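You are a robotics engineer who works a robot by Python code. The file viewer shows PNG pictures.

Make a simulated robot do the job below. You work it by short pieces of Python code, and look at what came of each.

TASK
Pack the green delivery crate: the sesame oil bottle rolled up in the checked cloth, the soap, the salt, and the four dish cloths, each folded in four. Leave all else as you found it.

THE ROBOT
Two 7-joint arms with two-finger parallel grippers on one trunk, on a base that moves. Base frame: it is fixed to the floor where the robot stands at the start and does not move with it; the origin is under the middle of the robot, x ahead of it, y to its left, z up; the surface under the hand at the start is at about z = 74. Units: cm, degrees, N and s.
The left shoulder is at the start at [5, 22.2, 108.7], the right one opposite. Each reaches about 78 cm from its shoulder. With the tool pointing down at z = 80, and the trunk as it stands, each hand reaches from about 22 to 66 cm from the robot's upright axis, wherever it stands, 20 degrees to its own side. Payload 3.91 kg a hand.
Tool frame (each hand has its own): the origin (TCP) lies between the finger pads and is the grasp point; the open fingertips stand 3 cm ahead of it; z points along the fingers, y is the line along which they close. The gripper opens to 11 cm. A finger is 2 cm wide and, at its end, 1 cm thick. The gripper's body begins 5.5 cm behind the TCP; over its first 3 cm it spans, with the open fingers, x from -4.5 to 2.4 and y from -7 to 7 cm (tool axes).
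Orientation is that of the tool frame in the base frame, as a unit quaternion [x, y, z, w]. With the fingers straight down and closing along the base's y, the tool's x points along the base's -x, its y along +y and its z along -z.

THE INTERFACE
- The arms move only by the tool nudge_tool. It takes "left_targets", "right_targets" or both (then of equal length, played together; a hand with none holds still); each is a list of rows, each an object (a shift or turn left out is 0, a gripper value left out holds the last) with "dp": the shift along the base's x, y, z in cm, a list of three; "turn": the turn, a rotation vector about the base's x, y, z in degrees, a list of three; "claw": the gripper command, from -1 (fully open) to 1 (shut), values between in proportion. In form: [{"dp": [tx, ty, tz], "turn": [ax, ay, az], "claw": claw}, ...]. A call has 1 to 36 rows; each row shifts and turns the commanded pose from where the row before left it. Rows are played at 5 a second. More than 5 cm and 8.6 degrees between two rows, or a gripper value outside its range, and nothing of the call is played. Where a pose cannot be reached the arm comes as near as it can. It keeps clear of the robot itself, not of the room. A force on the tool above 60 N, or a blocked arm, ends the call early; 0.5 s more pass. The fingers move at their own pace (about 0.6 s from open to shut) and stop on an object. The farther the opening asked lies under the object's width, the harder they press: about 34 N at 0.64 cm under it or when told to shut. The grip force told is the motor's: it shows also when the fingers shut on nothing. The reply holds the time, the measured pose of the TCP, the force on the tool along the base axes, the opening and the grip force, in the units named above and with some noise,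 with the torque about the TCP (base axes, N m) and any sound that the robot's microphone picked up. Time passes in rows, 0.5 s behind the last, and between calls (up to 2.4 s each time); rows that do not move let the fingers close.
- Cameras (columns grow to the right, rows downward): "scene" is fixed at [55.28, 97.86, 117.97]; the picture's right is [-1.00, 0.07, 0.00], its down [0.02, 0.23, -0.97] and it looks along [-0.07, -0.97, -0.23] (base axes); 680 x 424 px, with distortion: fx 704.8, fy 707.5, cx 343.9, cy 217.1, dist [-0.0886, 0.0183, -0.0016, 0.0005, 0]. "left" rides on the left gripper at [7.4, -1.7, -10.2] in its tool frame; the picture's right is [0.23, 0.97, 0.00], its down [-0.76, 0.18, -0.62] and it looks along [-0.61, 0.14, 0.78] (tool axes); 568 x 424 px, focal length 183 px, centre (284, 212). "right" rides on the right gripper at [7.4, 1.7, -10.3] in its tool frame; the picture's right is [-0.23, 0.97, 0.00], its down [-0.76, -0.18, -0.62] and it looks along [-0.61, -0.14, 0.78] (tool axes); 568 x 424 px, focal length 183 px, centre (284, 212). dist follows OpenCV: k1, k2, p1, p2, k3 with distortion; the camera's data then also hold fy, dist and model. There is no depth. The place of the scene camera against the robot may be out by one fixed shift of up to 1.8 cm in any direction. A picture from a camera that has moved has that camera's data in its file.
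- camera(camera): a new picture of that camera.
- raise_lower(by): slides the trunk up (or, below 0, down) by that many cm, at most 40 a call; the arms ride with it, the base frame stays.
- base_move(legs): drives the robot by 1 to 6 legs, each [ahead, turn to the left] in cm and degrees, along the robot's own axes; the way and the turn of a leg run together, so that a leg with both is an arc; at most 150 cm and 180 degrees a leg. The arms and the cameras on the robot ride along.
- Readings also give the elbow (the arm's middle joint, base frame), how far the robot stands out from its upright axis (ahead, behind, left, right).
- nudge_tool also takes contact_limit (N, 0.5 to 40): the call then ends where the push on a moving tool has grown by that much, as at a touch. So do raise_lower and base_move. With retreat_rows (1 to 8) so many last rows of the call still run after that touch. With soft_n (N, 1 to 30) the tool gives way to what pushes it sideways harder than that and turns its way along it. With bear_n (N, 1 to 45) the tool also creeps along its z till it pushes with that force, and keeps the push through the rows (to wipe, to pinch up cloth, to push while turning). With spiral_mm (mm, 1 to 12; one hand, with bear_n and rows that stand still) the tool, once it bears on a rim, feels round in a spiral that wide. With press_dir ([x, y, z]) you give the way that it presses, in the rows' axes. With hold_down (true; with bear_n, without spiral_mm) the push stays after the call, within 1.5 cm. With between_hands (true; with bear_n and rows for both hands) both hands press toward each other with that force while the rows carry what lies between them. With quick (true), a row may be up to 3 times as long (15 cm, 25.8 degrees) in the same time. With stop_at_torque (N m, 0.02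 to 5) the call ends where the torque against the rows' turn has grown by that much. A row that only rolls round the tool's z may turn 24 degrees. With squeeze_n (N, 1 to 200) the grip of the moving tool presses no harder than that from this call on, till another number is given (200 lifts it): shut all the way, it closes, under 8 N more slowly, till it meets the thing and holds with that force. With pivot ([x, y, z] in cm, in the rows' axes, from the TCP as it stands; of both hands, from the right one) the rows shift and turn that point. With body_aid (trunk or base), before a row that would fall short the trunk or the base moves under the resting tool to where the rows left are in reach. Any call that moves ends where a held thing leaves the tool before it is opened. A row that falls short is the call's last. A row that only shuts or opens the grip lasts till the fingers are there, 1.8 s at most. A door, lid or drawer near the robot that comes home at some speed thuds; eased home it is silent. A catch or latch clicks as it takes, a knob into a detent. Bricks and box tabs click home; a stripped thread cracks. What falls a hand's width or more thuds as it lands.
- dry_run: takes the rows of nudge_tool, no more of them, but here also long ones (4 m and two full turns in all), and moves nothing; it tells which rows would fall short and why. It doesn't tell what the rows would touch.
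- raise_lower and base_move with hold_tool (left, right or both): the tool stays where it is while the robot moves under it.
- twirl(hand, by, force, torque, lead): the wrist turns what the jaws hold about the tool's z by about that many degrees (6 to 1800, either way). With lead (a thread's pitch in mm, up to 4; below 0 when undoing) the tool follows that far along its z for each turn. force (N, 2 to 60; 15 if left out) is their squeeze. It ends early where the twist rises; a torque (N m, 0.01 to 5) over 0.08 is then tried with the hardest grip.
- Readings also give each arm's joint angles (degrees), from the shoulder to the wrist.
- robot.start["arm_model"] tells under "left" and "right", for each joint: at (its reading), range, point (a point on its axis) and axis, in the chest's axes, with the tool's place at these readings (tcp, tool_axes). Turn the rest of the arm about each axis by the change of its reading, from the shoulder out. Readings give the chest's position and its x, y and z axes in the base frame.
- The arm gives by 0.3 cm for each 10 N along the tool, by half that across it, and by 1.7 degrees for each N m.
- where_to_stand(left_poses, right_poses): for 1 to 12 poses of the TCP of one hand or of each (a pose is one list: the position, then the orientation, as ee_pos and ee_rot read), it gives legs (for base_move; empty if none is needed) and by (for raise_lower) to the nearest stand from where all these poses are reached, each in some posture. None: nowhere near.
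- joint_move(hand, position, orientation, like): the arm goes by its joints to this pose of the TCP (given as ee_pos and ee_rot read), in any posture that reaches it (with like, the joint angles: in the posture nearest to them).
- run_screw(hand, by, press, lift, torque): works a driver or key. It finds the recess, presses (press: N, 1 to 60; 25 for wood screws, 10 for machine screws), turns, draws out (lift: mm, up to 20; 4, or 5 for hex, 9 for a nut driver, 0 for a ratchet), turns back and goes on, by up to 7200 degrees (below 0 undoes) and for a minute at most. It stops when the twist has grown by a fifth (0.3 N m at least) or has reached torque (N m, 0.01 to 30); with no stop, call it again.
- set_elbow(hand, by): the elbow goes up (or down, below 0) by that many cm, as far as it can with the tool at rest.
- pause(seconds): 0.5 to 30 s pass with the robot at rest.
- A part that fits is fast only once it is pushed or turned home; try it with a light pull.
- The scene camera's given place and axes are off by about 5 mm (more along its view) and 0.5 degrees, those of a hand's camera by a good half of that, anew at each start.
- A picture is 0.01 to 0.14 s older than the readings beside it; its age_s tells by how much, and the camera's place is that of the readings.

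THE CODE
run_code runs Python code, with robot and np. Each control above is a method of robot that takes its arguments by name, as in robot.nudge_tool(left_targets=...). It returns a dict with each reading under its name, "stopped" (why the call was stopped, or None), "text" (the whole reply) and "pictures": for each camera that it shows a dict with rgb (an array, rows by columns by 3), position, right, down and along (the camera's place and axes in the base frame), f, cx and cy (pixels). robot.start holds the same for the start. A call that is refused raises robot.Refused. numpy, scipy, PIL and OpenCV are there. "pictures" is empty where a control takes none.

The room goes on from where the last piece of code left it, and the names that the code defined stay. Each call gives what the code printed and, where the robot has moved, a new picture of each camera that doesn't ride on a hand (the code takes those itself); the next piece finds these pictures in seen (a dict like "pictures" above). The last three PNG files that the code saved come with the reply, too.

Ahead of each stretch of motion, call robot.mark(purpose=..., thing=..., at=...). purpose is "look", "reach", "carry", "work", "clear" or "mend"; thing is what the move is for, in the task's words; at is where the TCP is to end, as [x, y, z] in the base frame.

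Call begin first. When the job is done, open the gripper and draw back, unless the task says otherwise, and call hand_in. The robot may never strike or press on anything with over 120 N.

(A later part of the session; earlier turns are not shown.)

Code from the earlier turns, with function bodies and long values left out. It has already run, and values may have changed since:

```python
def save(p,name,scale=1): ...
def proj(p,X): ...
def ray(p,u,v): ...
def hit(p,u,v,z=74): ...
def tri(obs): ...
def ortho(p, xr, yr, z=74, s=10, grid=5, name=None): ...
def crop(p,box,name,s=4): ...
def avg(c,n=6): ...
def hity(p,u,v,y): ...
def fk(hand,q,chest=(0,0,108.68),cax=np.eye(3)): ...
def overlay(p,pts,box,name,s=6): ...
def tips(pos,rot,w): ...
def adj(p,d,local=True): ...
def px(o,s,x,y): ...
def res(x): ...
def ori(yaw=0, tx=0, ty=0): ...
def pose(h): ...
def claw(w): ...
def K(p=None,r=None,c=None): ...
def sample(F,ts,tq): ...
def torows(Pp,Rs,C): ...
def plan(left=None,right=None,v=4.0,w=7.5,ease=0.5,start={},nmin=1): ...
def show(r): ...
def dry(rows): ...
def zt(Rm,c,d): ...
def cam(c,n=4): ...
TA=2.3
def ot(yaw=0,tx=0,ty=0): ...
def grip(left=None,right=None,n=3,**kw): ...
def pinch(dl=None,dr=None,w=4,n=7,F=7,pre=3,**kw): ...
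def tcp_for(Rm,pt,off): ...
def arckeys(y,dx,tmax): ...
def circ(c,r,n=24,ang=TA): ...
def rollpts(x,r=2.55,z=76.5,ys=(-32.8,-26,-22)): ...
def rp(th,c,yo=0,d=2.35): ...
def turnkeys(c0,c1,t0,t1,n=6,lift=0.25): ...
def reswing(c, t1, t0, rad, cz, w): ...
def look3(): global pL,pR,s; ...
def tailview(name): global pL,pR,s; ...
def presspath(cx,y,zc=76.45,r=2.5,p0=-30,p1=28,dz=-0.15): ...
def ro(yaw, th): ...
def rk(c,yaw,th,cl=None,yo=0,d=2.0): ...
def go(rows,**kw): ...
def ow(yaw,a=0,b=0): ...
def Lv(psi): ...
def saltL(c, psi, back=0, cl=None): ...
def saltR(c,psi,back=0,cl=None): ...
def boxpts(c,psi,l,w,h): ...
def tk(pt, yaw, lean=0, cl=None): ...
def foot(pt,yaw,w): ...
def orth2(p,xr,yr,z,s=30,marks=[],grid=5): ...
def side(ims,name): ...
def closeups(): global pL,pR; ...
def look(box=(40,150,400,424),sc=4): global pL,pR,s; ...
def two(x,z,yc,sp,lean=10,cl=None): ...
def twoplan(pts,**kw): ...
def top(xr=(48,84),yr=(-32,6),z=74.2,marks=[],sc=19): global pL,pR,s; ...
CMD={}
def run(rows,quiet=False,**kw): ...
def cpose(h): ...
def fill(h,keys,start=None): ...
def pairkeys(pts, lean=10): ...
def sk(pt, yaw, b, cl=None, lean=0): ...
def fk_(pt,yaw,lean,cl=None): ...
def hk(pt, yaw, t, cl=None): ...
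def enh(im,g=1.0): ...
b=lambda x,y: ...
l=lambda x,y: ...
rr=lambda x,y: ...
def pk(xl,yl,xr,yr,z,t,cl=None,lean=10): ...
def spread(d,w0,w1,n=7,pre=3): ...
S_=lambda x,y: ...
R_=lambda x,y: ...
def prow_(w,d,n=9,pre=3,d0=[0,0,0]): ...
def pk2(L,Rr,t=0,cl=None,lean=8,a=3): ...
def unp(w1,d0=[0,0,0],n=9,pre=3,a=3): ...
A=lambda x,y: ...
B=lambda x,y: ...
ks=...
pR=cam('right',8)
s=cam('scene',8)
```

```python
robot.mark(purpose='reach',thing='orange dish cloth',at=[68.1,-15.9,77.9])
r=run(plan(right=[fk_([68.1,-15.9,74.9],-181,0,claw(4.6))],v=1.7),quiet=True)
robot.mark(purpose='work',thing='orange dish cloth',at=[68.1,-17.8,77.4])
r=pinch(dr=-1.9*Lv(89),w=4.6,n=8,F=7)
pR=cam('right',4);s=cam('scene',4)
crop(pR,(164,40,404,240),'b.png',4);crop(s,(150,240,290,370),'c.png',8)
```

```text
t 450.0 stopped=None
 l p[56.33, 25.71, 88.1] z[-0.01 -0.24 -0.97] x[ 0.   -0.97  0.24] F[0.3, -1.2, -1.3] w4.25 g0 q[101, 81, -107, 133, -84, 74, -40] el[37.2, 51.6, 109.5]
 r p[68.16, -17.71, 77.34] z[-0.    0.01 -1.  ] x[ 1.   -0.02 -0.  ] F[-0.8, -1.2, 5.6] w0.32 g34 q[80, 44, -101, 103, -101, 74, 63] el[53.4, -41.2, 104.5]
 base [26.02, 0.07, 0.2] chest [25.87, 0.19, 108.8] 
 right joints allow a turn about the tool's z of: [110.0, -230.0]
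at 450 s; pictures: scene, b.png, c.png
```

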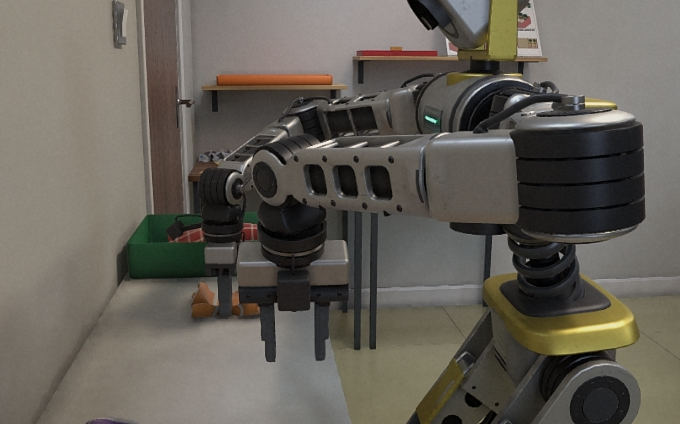

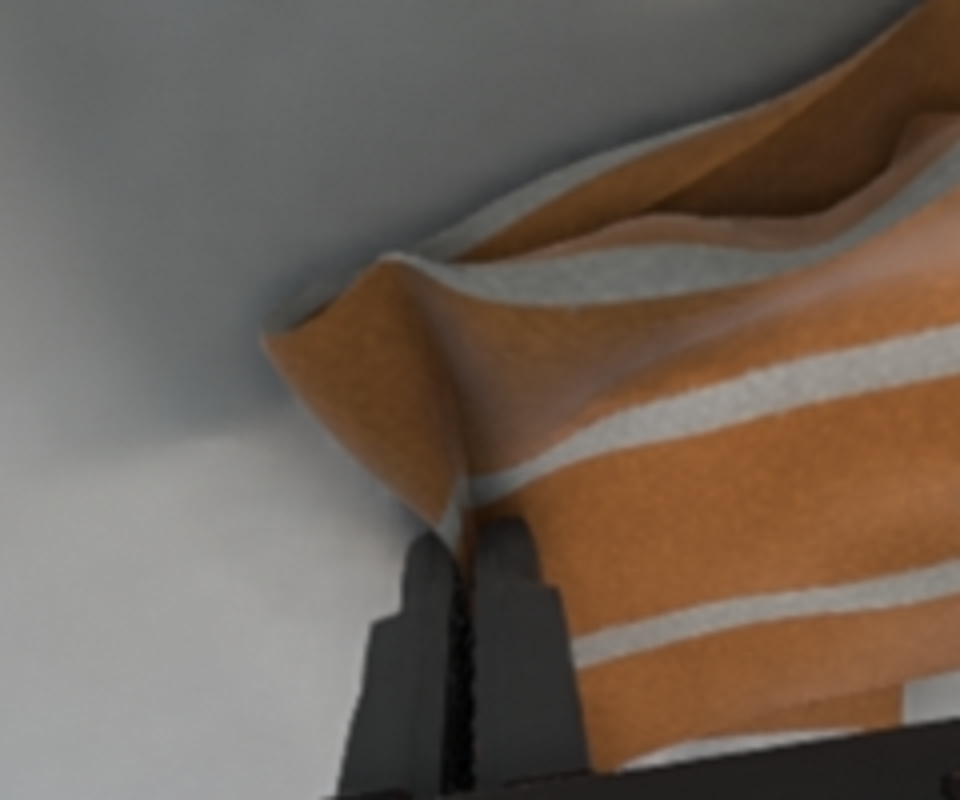

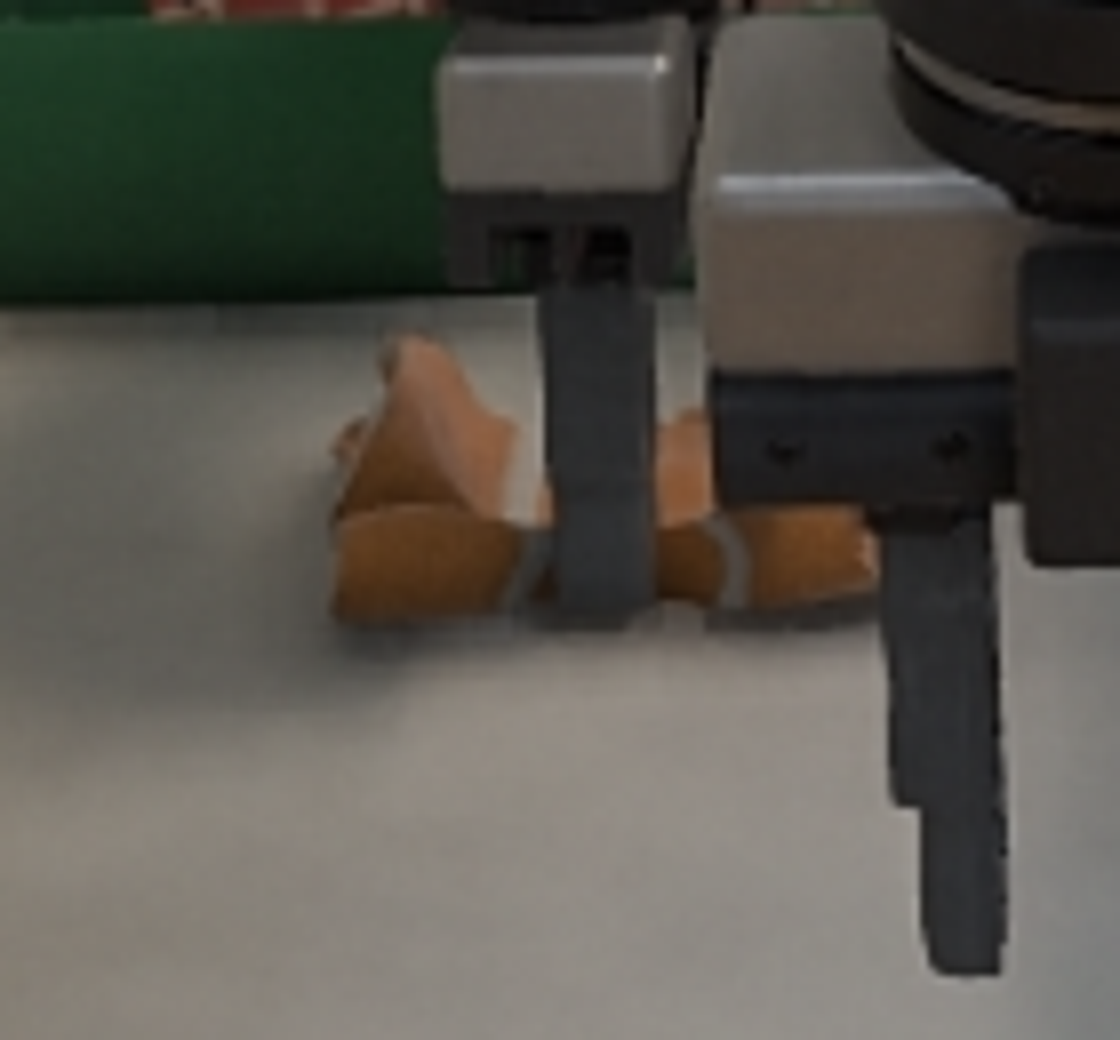

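```python
p,o=pose('right'); CMD['right']=(p-[0,0,0.2],o)
Y2=-270+TA
k1=[hk([68.2,-18.5,77.5],-181,3,1),hk([68.6,-21,83],-186,6,1),hk([70.5,-24,89],-212,0,1),hk([74,-30,93],-243,-10,1),hk([77.5,-36,94],-263,-17,1)]
k2=[hk([79,-42.5,94.3],-266,-20,1),hk([80.5,-47.3,93],Y2,-22,1),hk([84,-47.3,89.5],Y2,-27,1),hk([86,-47.3,87],Y2,-31,1),hk([82,-47.3,83],Y2,-31,1),hk([77.5,-47.5,78],Y2,-27,1)]
d=dry(plan(right=k1+k2,v=2.5,w=7))
if 'every row' in d['text']:
    robot.mark(purpose='carry',thing='orange dish cloth',at=[76.6,-36,96.9])
    r=go(plan(right=k1,v=[1.3,2.2,2.8,2.8,2.5],w=7))
    pR=cam('right',4);s=cam('scene',8)
    crop(pR,(164,20,404,240),'b.png',4);crop(s,(120,140,240,290),'c.png',7)
```

```text
30 rows: every row is in reach
18 rows: every row is in reach
t 454.1 stopped=None
 l p[56.35, 25.7, 88.1] z[-0.01 -0.24 -0.97] x[ 0.   -0.97  0.24] F[0.1, -1.3, -0.7] w4.25 g0 q[101, 81, -107, 133, -84, 74, -40] el[37.2, 51.6, 109.5]
 r p[76.63, -36.25, 96.88] z[ 0.28  0.03 -0.96] x[ 0.12 -0.99  0.  ] F[-0.3, -1.8, -1.2] w0.32 g34 q[98, 66, -88, 93, -92, 83, 111] el[45.1, -48.2, 110.7]
 base [26.02, 0.07, 0.2] chest [25.9, 0.17, 108.79] 
 right joints allow a turn about the tool's z of: [60.0, -280.0]
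at 455 s; pictures: scene, b.png, c.png
```

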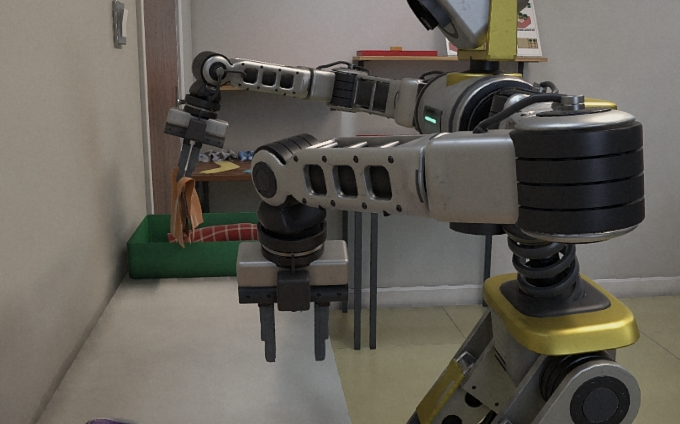

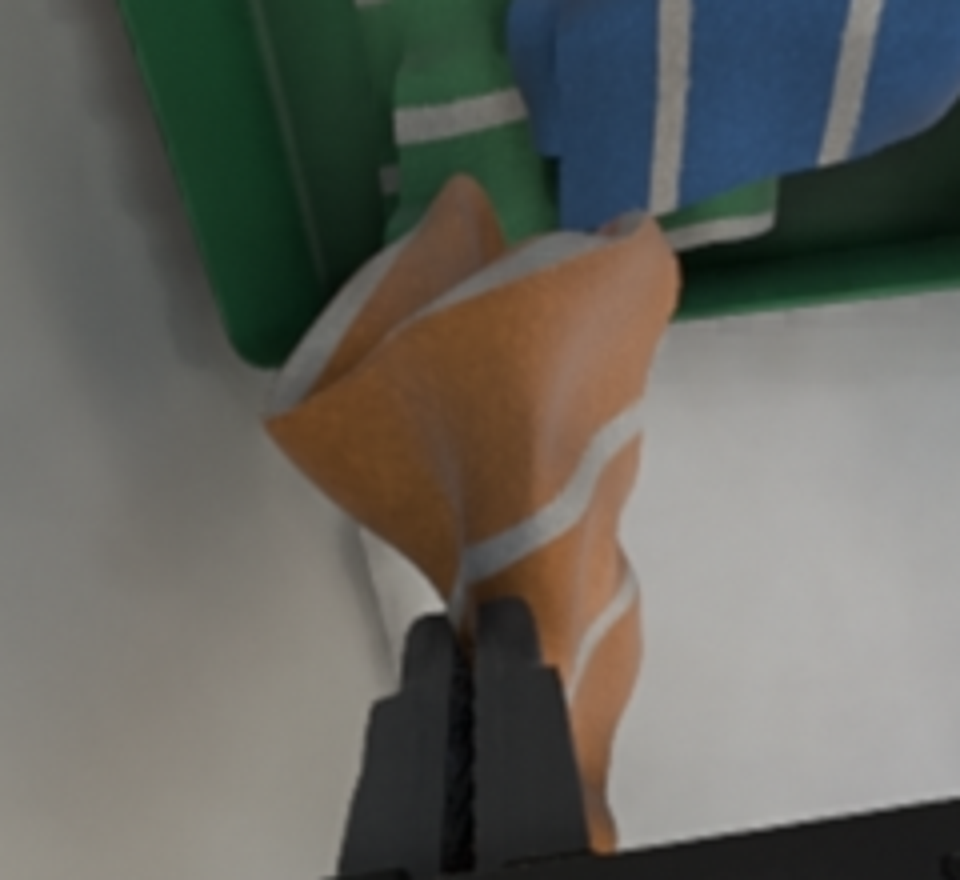

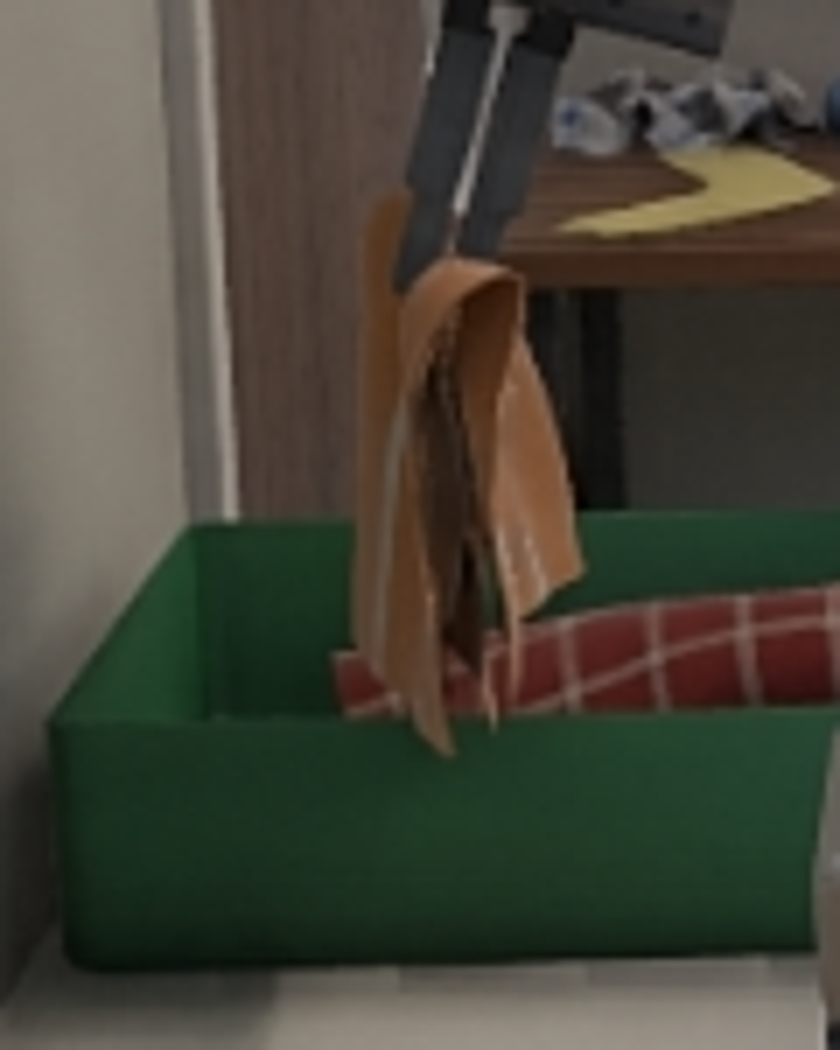

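```python
pR=cam('right');pL=cam('left');s=cam('scene')
print(pose('right'),pose('left'))
crop(pR,(0,0,568,424),'a.png',2);crop(s,(120,170,380,350),'c.png',5);crop(pL,(0,0,568,424),'b.png',2)
```

```text
(array([ 76.63, -36.25,  96.88]), Rotation.from_matrix(array([[ 0.11819416, -0.95189786,  0.28270231],
                            [-0.9929894 , -0.11372778,  0.03221877],
                            [ 0.00148213, -0.28452847, -0.95866645]]))) (array([56.35, 25.7 , 88.1 ]), Rotation.from_matrix(array([[ 8.64494271e-04, -9.99975015e-01, -7.01589570e-03],
                            [-9.70088498e-01,  8.64494271e-04, -2.42749991e-01],
                            [ 2.42749991e-01,  7.01589570e-03, -9.70063513e-01]])))
at 455 s; pictures: a.png, c.png, b.png
```

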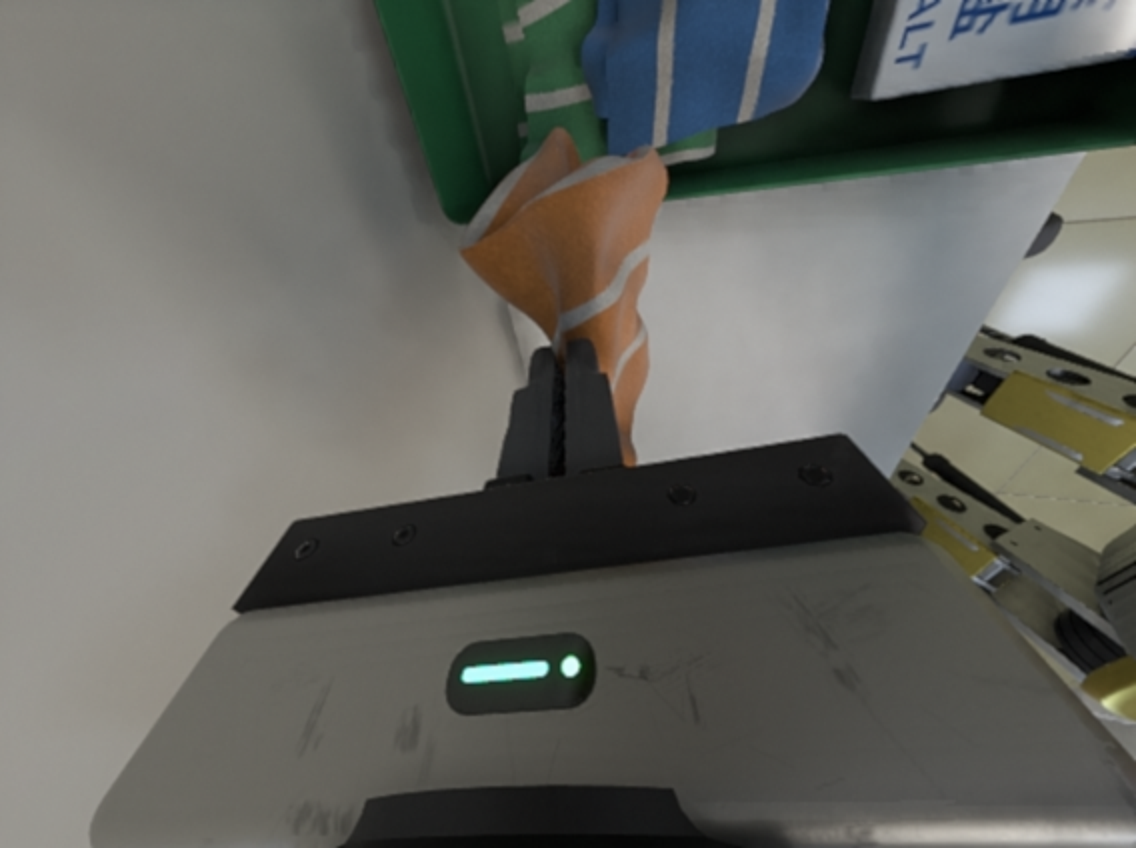

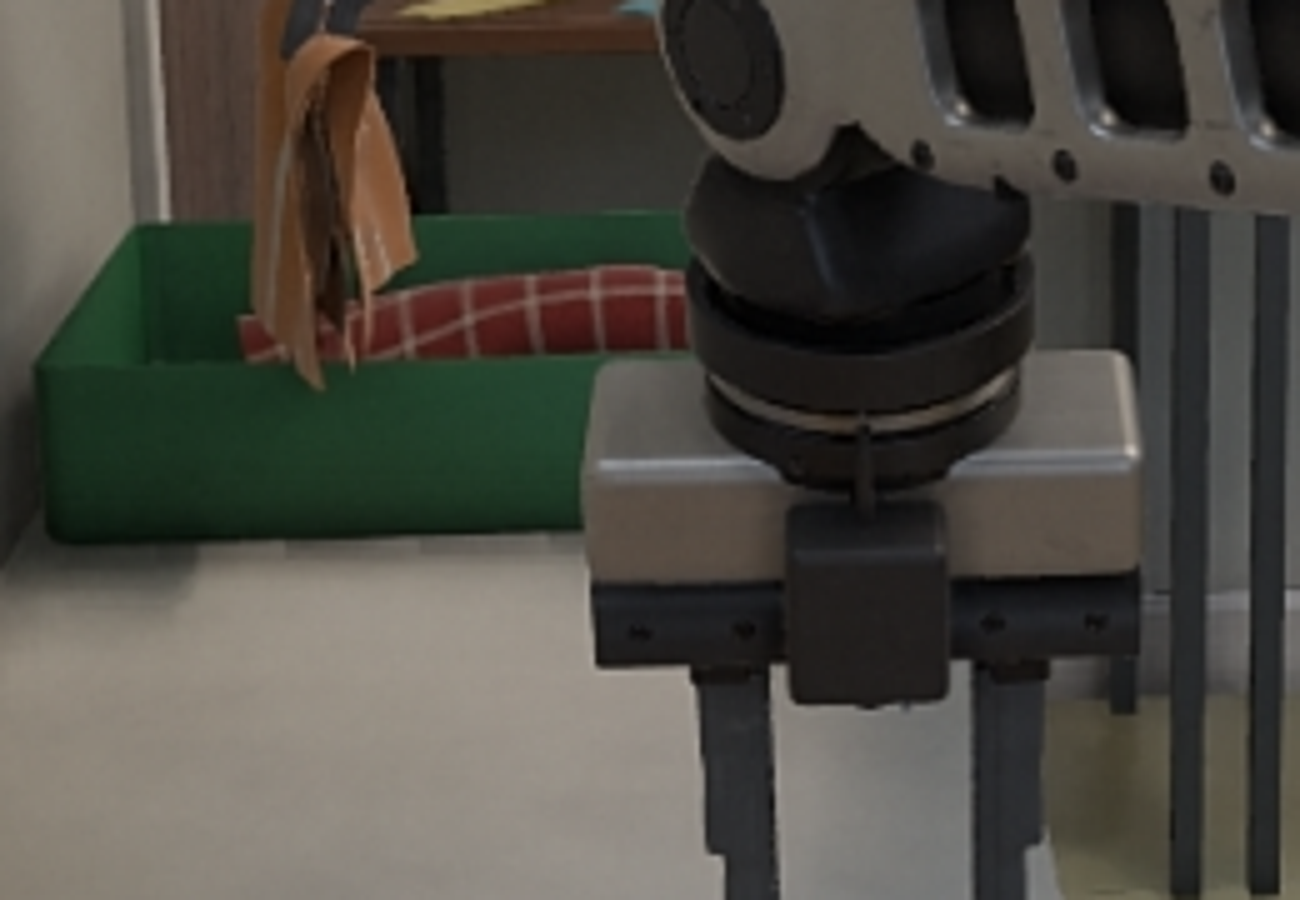

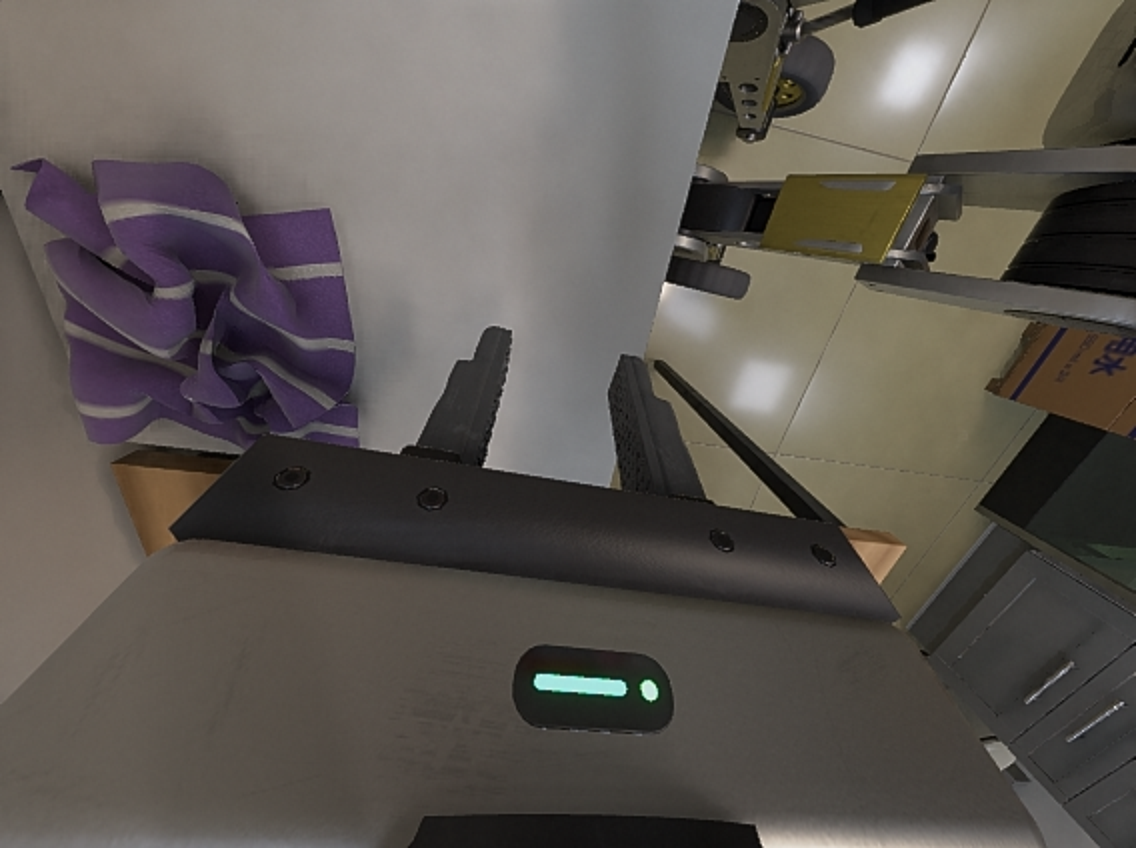

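```python
robot.mark(purpose="carry",thing="orange dish cloth into the green crate",at=[76.1,-47.5,80.7])
Y2=-270+TA
rows=plan(right=[hk([79,-42.5,94.6],-266,-20,1),hk([81,-47.3,93.3],Y2,-22,1),hk([84,-47.3,90],Y2,-27,1),hk([85.8,-47.3,87.6],Y2,-31,1)],v=2.4)
r=go(rows)
pR=cam('right');s=cam('scene')
crop(pR,(0,0,568,300),'a.png',2);crop(s,(100,170,300,320),'c.png',6)
```

```text
9 rows: every row is in reach
t 456.9 stopped=None
 l p[56.35, 25.71, 88.1] z[-0.01 -0.24 -0.97] x[ 0.   -0.97  0.24] F[0.3, -0.9, -0.4] w4.25 g0 q[101, 81, -107, 133, -84, 74, -40] el[37.2, 51.6, 109.5]
 r p[84.2, -47.29, 90.14] z[ 0.52  0.02 -0.86] x[ 0.04 -1.   -0.  ] F[-1.5, -1.3, 0.3] w0.32 g34 q[86, 65, -89, 69, -92, 56, 93] el[45.5, -48.0, 107.9]
 base [26.02, 0.07, 0.2] chest [25.9, 0.18, 108.81] 
 right joints allow a turn about the tool's z of: [80.0, -260.0]
at 458 s; pictures: scene, a.png, c.png
```

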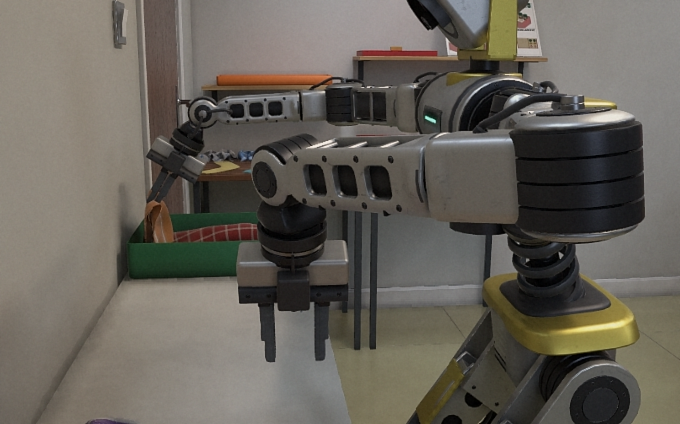

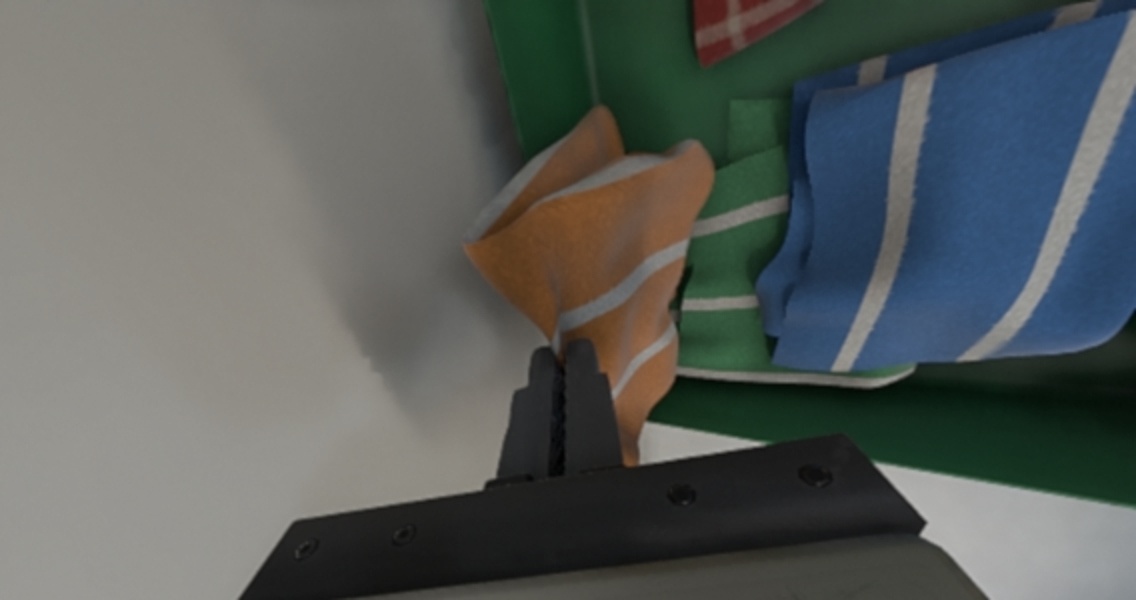

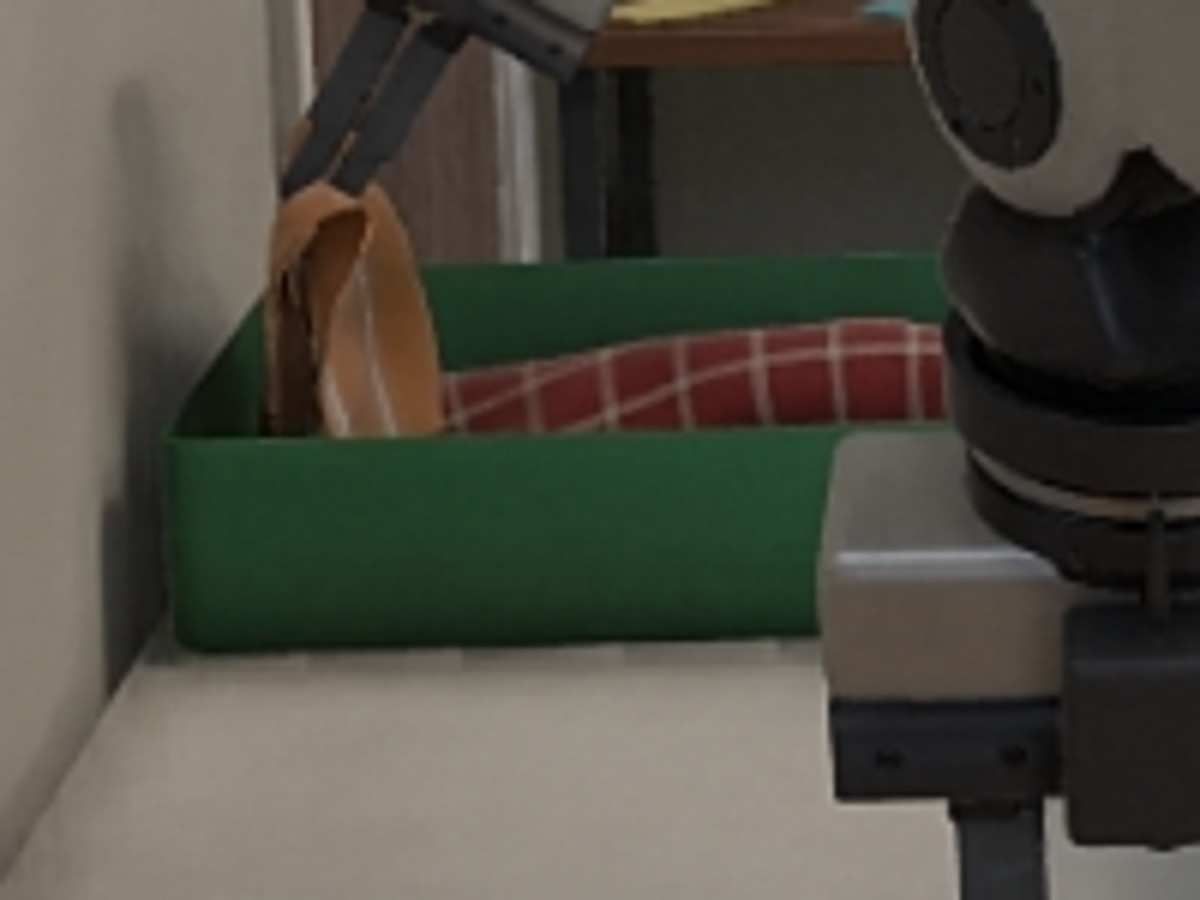

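```python
for z in (75.5,76.5,77.5,79):
    print(z,[np.round(hit(pR,u/2,v/2,z),1) for u,v in[(600,107),(695,142),(680,315),(805,92),(775,360),(730,100)]])
orth2(pR,(66,93),(-60,-36),76.5,32).save('a.png')
```

```text
75.5 [array([ 89.2, -54.9,  75.5]), array([ 84.2, -52.7,  75.5]), array([ 84.9, -43.6,  75.5]), array([ 79.7, -53.8,  75.5]), array([ 78.9, -41. ,  75.5]), array([ 82.7, -54. ,  75.5])]
76.5 [array([ 88.7, -54.9,  76.5]), array([ 83.9, -52.8,  76.5]), array([ 84.6, -44.1,  76.5]), array([ 79.7, -53.8,  76.5]), array([ 78.9, -41.6,  76.5]), array([ 82.5, -54.1,  76.5])]
77.5 [array([ 88.2, -54.9,  77.5]), array([ 83.6, -52.9,  77.5]), array([ 84.3, -44.6,  77.5]), array([ 79.6, -53.8,  77.5]), array([ 78.8, -42.2,  77.5]), array([ 82.3, -54.1,  77.5])]
79 [array([ 87.4, -54.9,  79. ]), array([ 83.2, -53. ,  79. ]), array([ 83.8, -45.3,  79. ]), array([ 79.4, -53.9,  79. ]), array([ 78.8, -43.1,  79. ]), array([ 81.9, -54.1,  79. ])]
at 458 s; pictures: a.png
```

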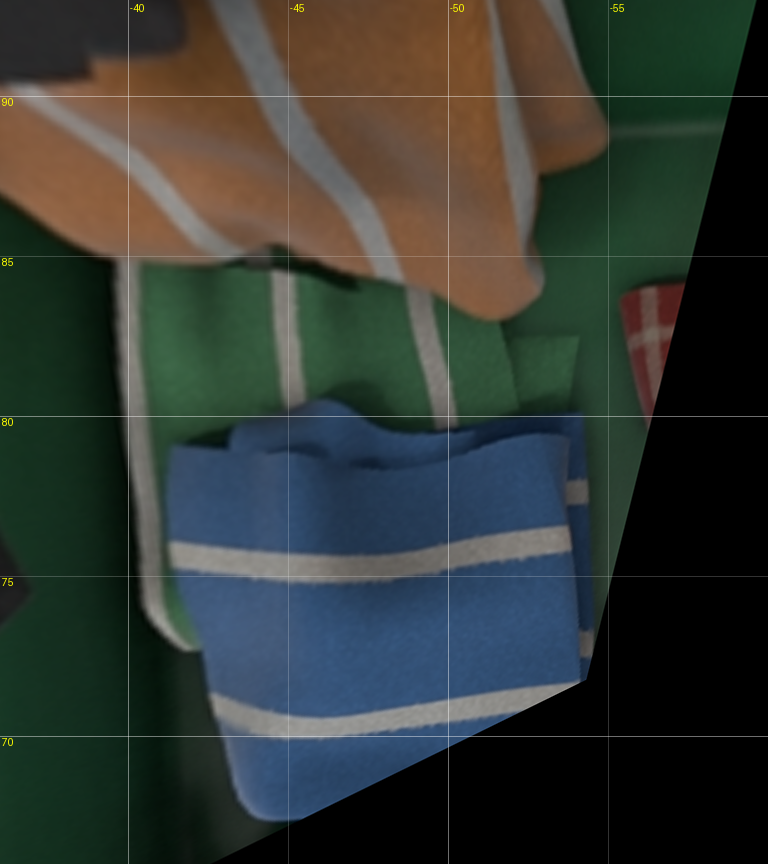

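```python
rows=plan(right=[hk([87,-47.3,87.2],Y2,-32,1),hk([86.3,-47.3,85.8],Y2,-33,1),hk([83.3,-47.3,84.2],Y2,-33,1),hk([79.6,-47.4,82],Y2,-32,1),hk([76.6,-47.5,79.6],Y2,-30,1)],v=1.5)
r=go(rows)
pR=cam('right');s=cam('scene')
crop(pR,(0,0,568,300),'a.png',2);crop(s,(100,170,300,320),'c.png',6)
```

```text
11 rows: every row is in reach
t 460.1 stopped=None
 l p[56.35, 25.71, 88.1] z[-0.01 -0.24 -0.97] x[ 0.   -0.97  0.24] F[0.4, -1.1, -0.7] w4.25 g0 q[101, 81, -107, 133, -84, 74, -40] el[37.2, 51.6, 109.5]
 r p[75.09, -47.53, 82.14] z[ 0.5   0.02 -0.87] x[ 0.04 -1.    0.  ] F[-1.1, -1.5, 0.4] w0.32 g34 q[76, 80, -92, 90, -98, 44, 101] el[38.1, -50.9, 106.9]
 base [26.02, 0.07, 0.2] chest [25.9, 0.18, 108.81] 
 right joints allow a turn about the tool's z of: [70.0, -270.0]
at 460 s; pictures: scene, a.png, c.png
```

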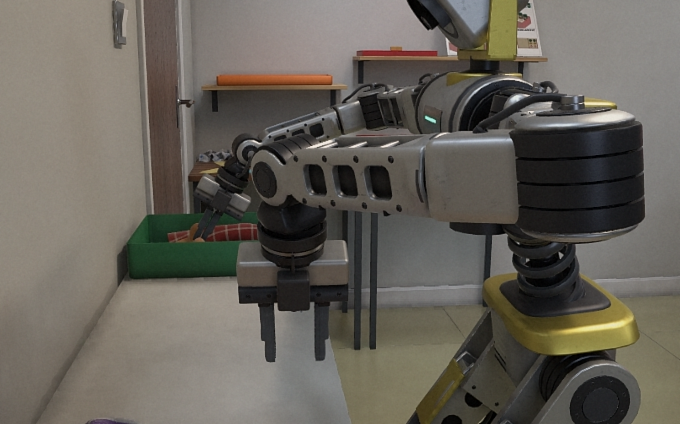

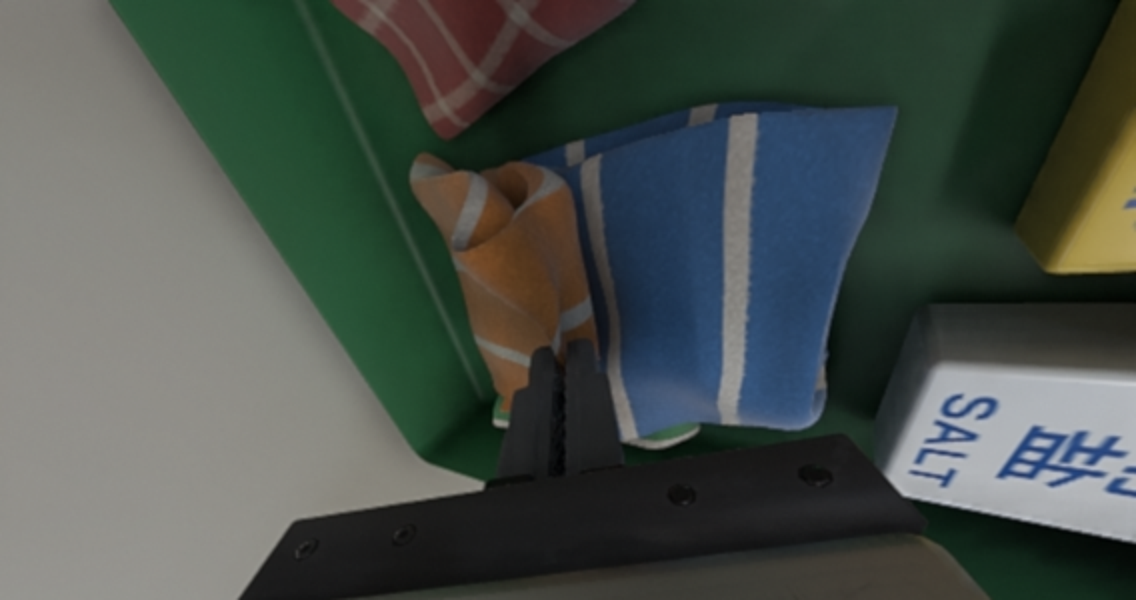

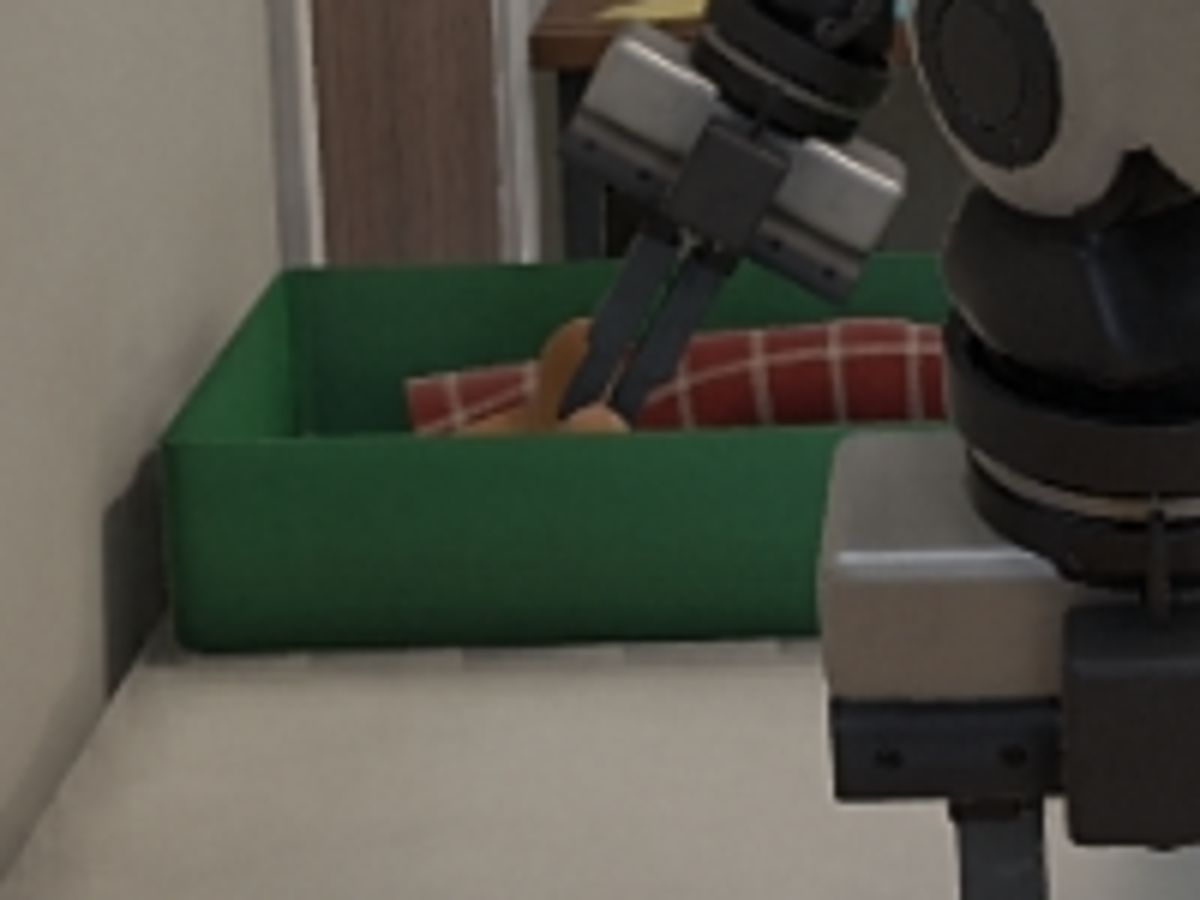

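```python
for z in (76.5,78,80,83):
    print(z,[np.round(hit(pR,u/2,v/2,z),1) for u,v in[(425,158),(460,245),(565,185),(595,330),(500,395)]])
print(tri([(pR,230,122),(s,*px((100,170),6,580,320))]))
crop(pR,(180,50,340,240),'a.png',6)
```

```text
76.5 [array([ 83.9, -54.9,  76.5]), array([ 83.7, -51.3,  76.5]), array([ 77.2, -53.2,  76.5]), array([ 76.9, -47.3,  76.5]), array([ 84.8, -42. ,  76.5])]
78 [array([ 82.3, -54.9,  78. ]), array([ 82.1, -51.7,  78. ]), array([ 76.3, -53.4,  78. ]), array([ 76. , -48.2,  78. ]), array([ 83.1, -43.4,  78. ])]
80 [array([ 80.1, -54.9,  80. ]), array([ 79.9, -52.3,  80. ]), array([ 75.1, -53.6,  80. ]), array([ 74.9, -49.3,  80. ]), array([ 80.8, -45.3,  80. ])]
83 [array([ 76.9, -54.9,  83. ]), array([ 76.7, -53.1,  83. ]), array([ 73.3, -54. ,  83. ]), array([ 73.1, -50.9,  83. ]), array([ 77.3, -48.1,  83. ])]
(array([ 77.38616294, -52.87996164,  82.1100095 ]), [array([ 3.1, -0.6]), array([-0.6, -0.6])])
at 460 s; pictures: a.png
```

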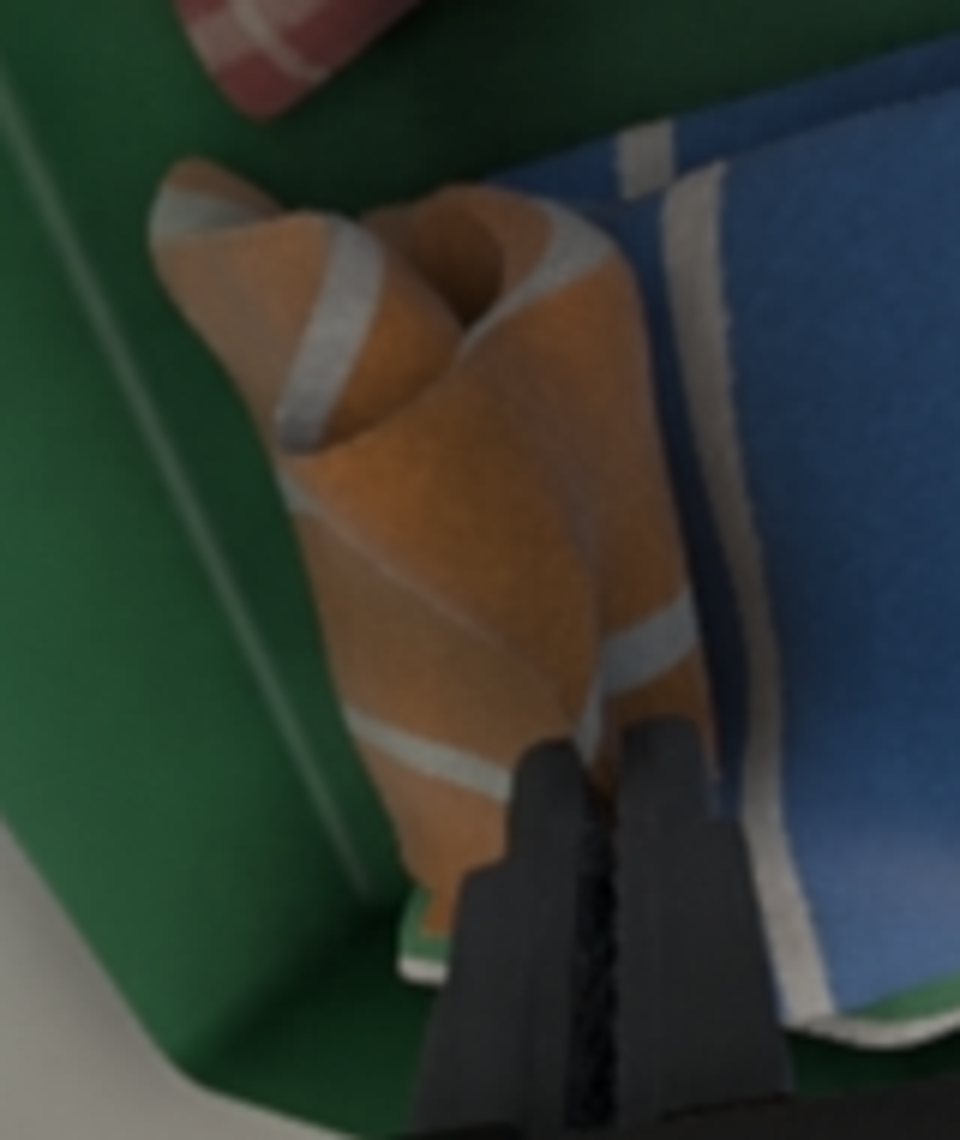

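```python
rows=plan(right=[hk([74.8,-47.5,79.4],Y2-5,-38,1)],v=1.0,w=4)
r=go(rows)
robot.mark(purpose="clear",thing="orange dish cloth",at=[71,-46,92])
rows=plan(right=[hk([74,-47.5,79.5],Y2-5,-38,claw(2.0)),hk([72.4,-47.5,79.9],Y2-5,-36,claw(2.4)),hk([71,-47,84],Y2,-28,claw(2.6)),hk([73,-45,90],-262,-15,claw(3))],v=[0.4,0.9,2,3])
r=go(rows)
pR=cam('right');s=cam('scene')
crop(pR,(100,20,440,240),'a.png',3);crop(s,(100,170,300,320),'c.png',6)
orth2(pR,(62,93),(-60,-36),78,30).save('b.png')
```

```text
4 rows: every row is in reach
t 461.3 stopped=None
 l p[56.34, 25.71, 88.1] z[-0.01 -0.24 -0.97] x[ 0.   -0.97  0.24] F[0.4, -1.1, -0.9] w4.25 g0 q[101, 81, -107, 133, -84, 74, -40] el[37.2, 51.6, 109.5]
 r p[72.98, -47.4, 81.86] z[ 0.61 -0.03 -0.79] x[-0.05 -1.    0.  ] F[-1.7, -1.6, 0.2] w0.32 g34 q[72, 86, -94, 99, -115, 34, 120] el[34.9, -51.6, 107.5]
 base [26.02, 0.07, 0.2] chest [25.89, 0.18, 108.81] 
 right joints allow a turn about the tool's z of: [50.0, -290.0]
10 rows: every row is in reach
t 464.0 stopped=None
 l p[56.35, 25.71, 88.09] z[-0.01 -0.24 -0.97] x[ 0.   -0.97  0.24] F[0.9, -1.8, -0.7] w4.25 g0 q[98, 81, -105, 133, -84, 74, -40] el[37.2, 51.6, 109.5]
 r p[72.22, -45.09, 92.89] z[ 0.25  0.04 -0.97] x[ 0.13 -0.99 -0.  ] F[0.1, -1.4, -0.8] w3.10 g0 q[87, 78, -82, 92, -92, 80, 96] el[39.0, -50.7, 108.9]
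 base [26.02, 0.07, 0.2] chest [25.9, 0.18, 109.08] 
 right joints allow a turn about the tool's z of: [70.0, -260.0]
at 464 s; pictures: scene, a.png, c.png, b.png
```

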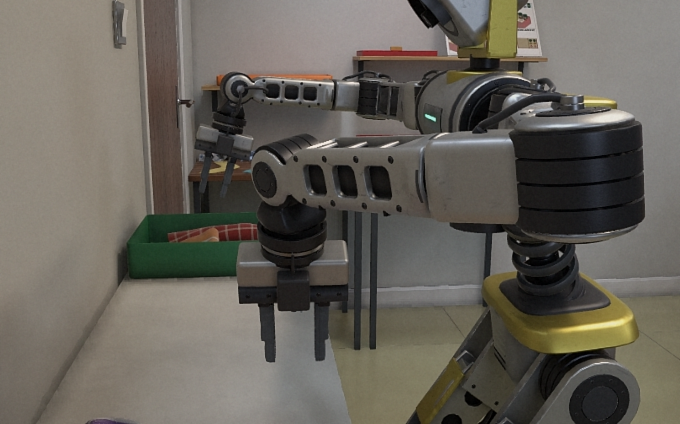

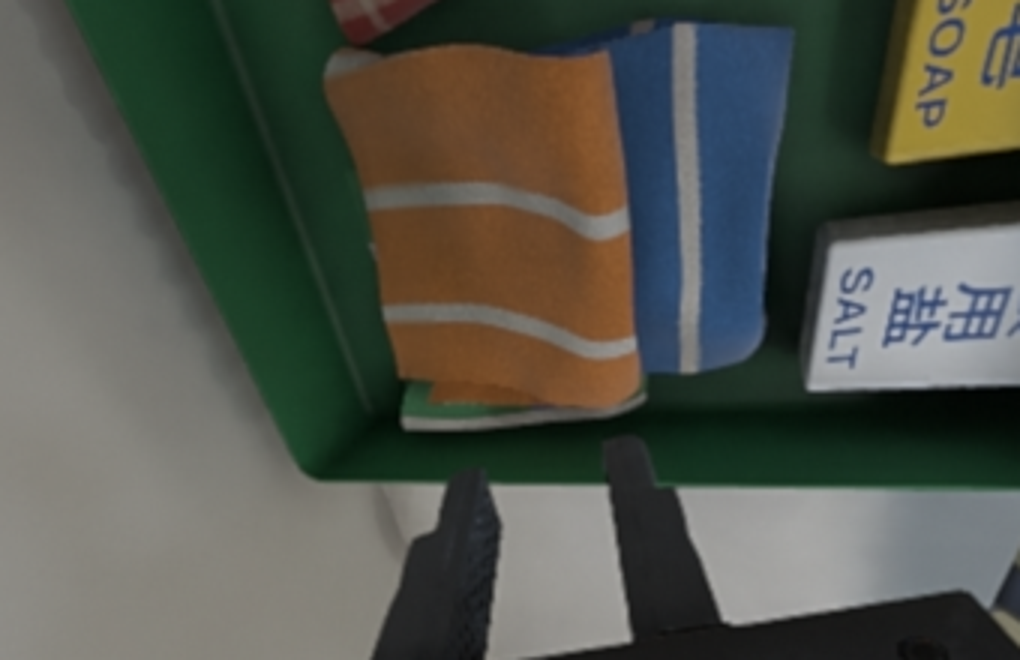

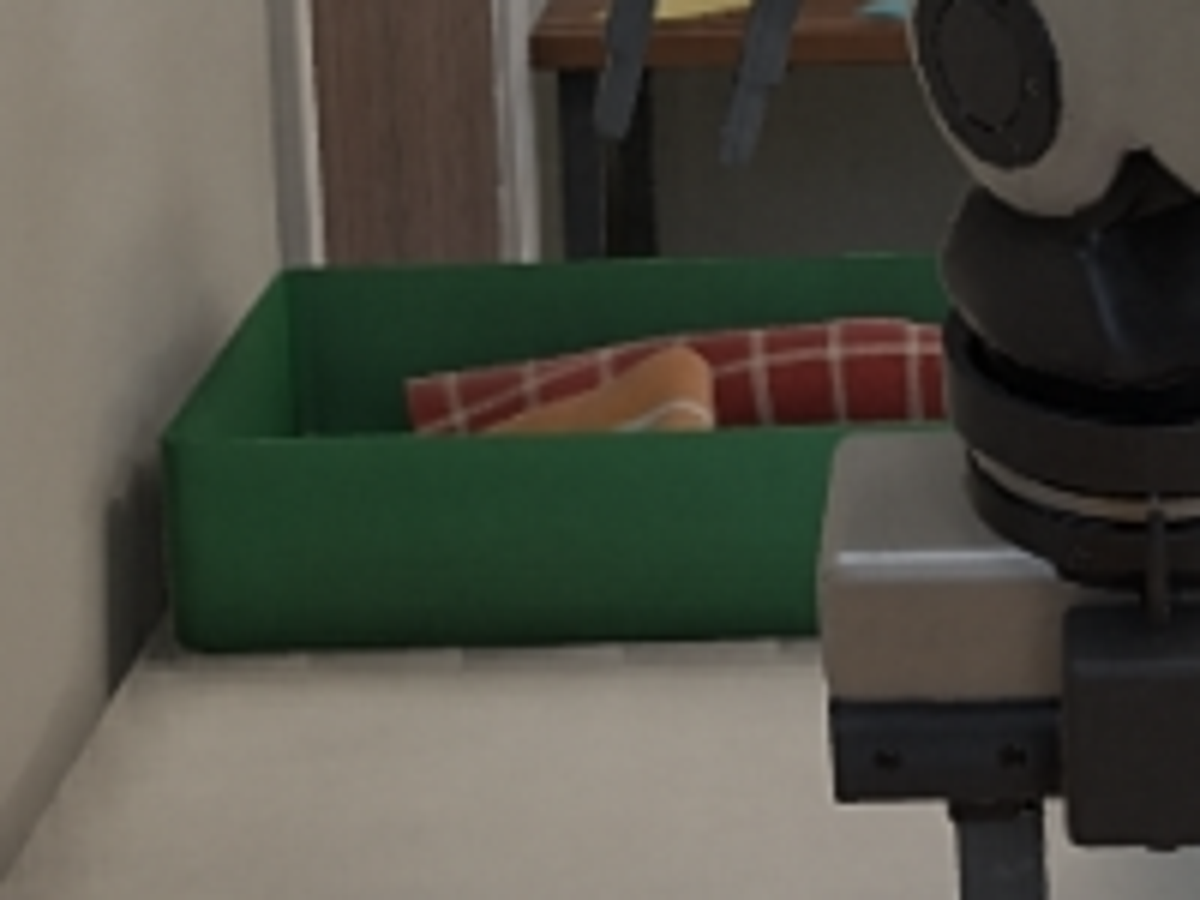

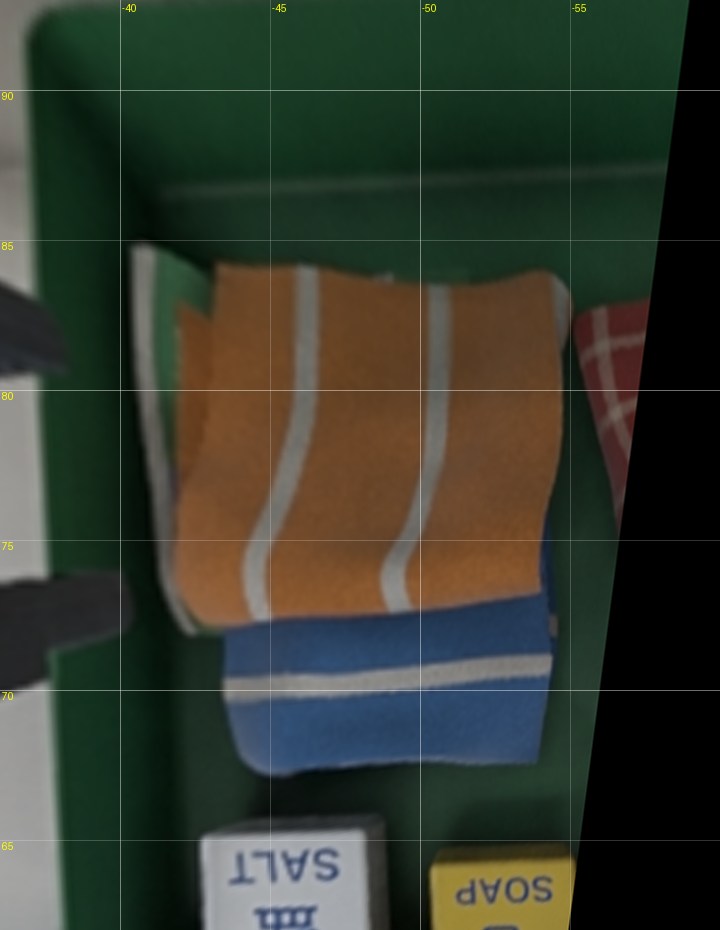

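```python
print(tri([(pR,*px((100,20),3,607,55)),(s,*px((100,170),6,700,360))]))
pR_or=pR
pL=cam('left',8)
orth2(pL,(62,90),(16,44),74.2,34).save('a.png')
crop(pL,(0,60,220,250),'b.png',5)
crop(s,(0,340,220,424),'c.png',5)
```

```text
(array([ 73.02539844, -53.80188709,  80.20151032]), [array([-1.1,  0.3]), array([0.5, 0. ])])
at 464 s; pictures: a.png, b.png, c.png
```

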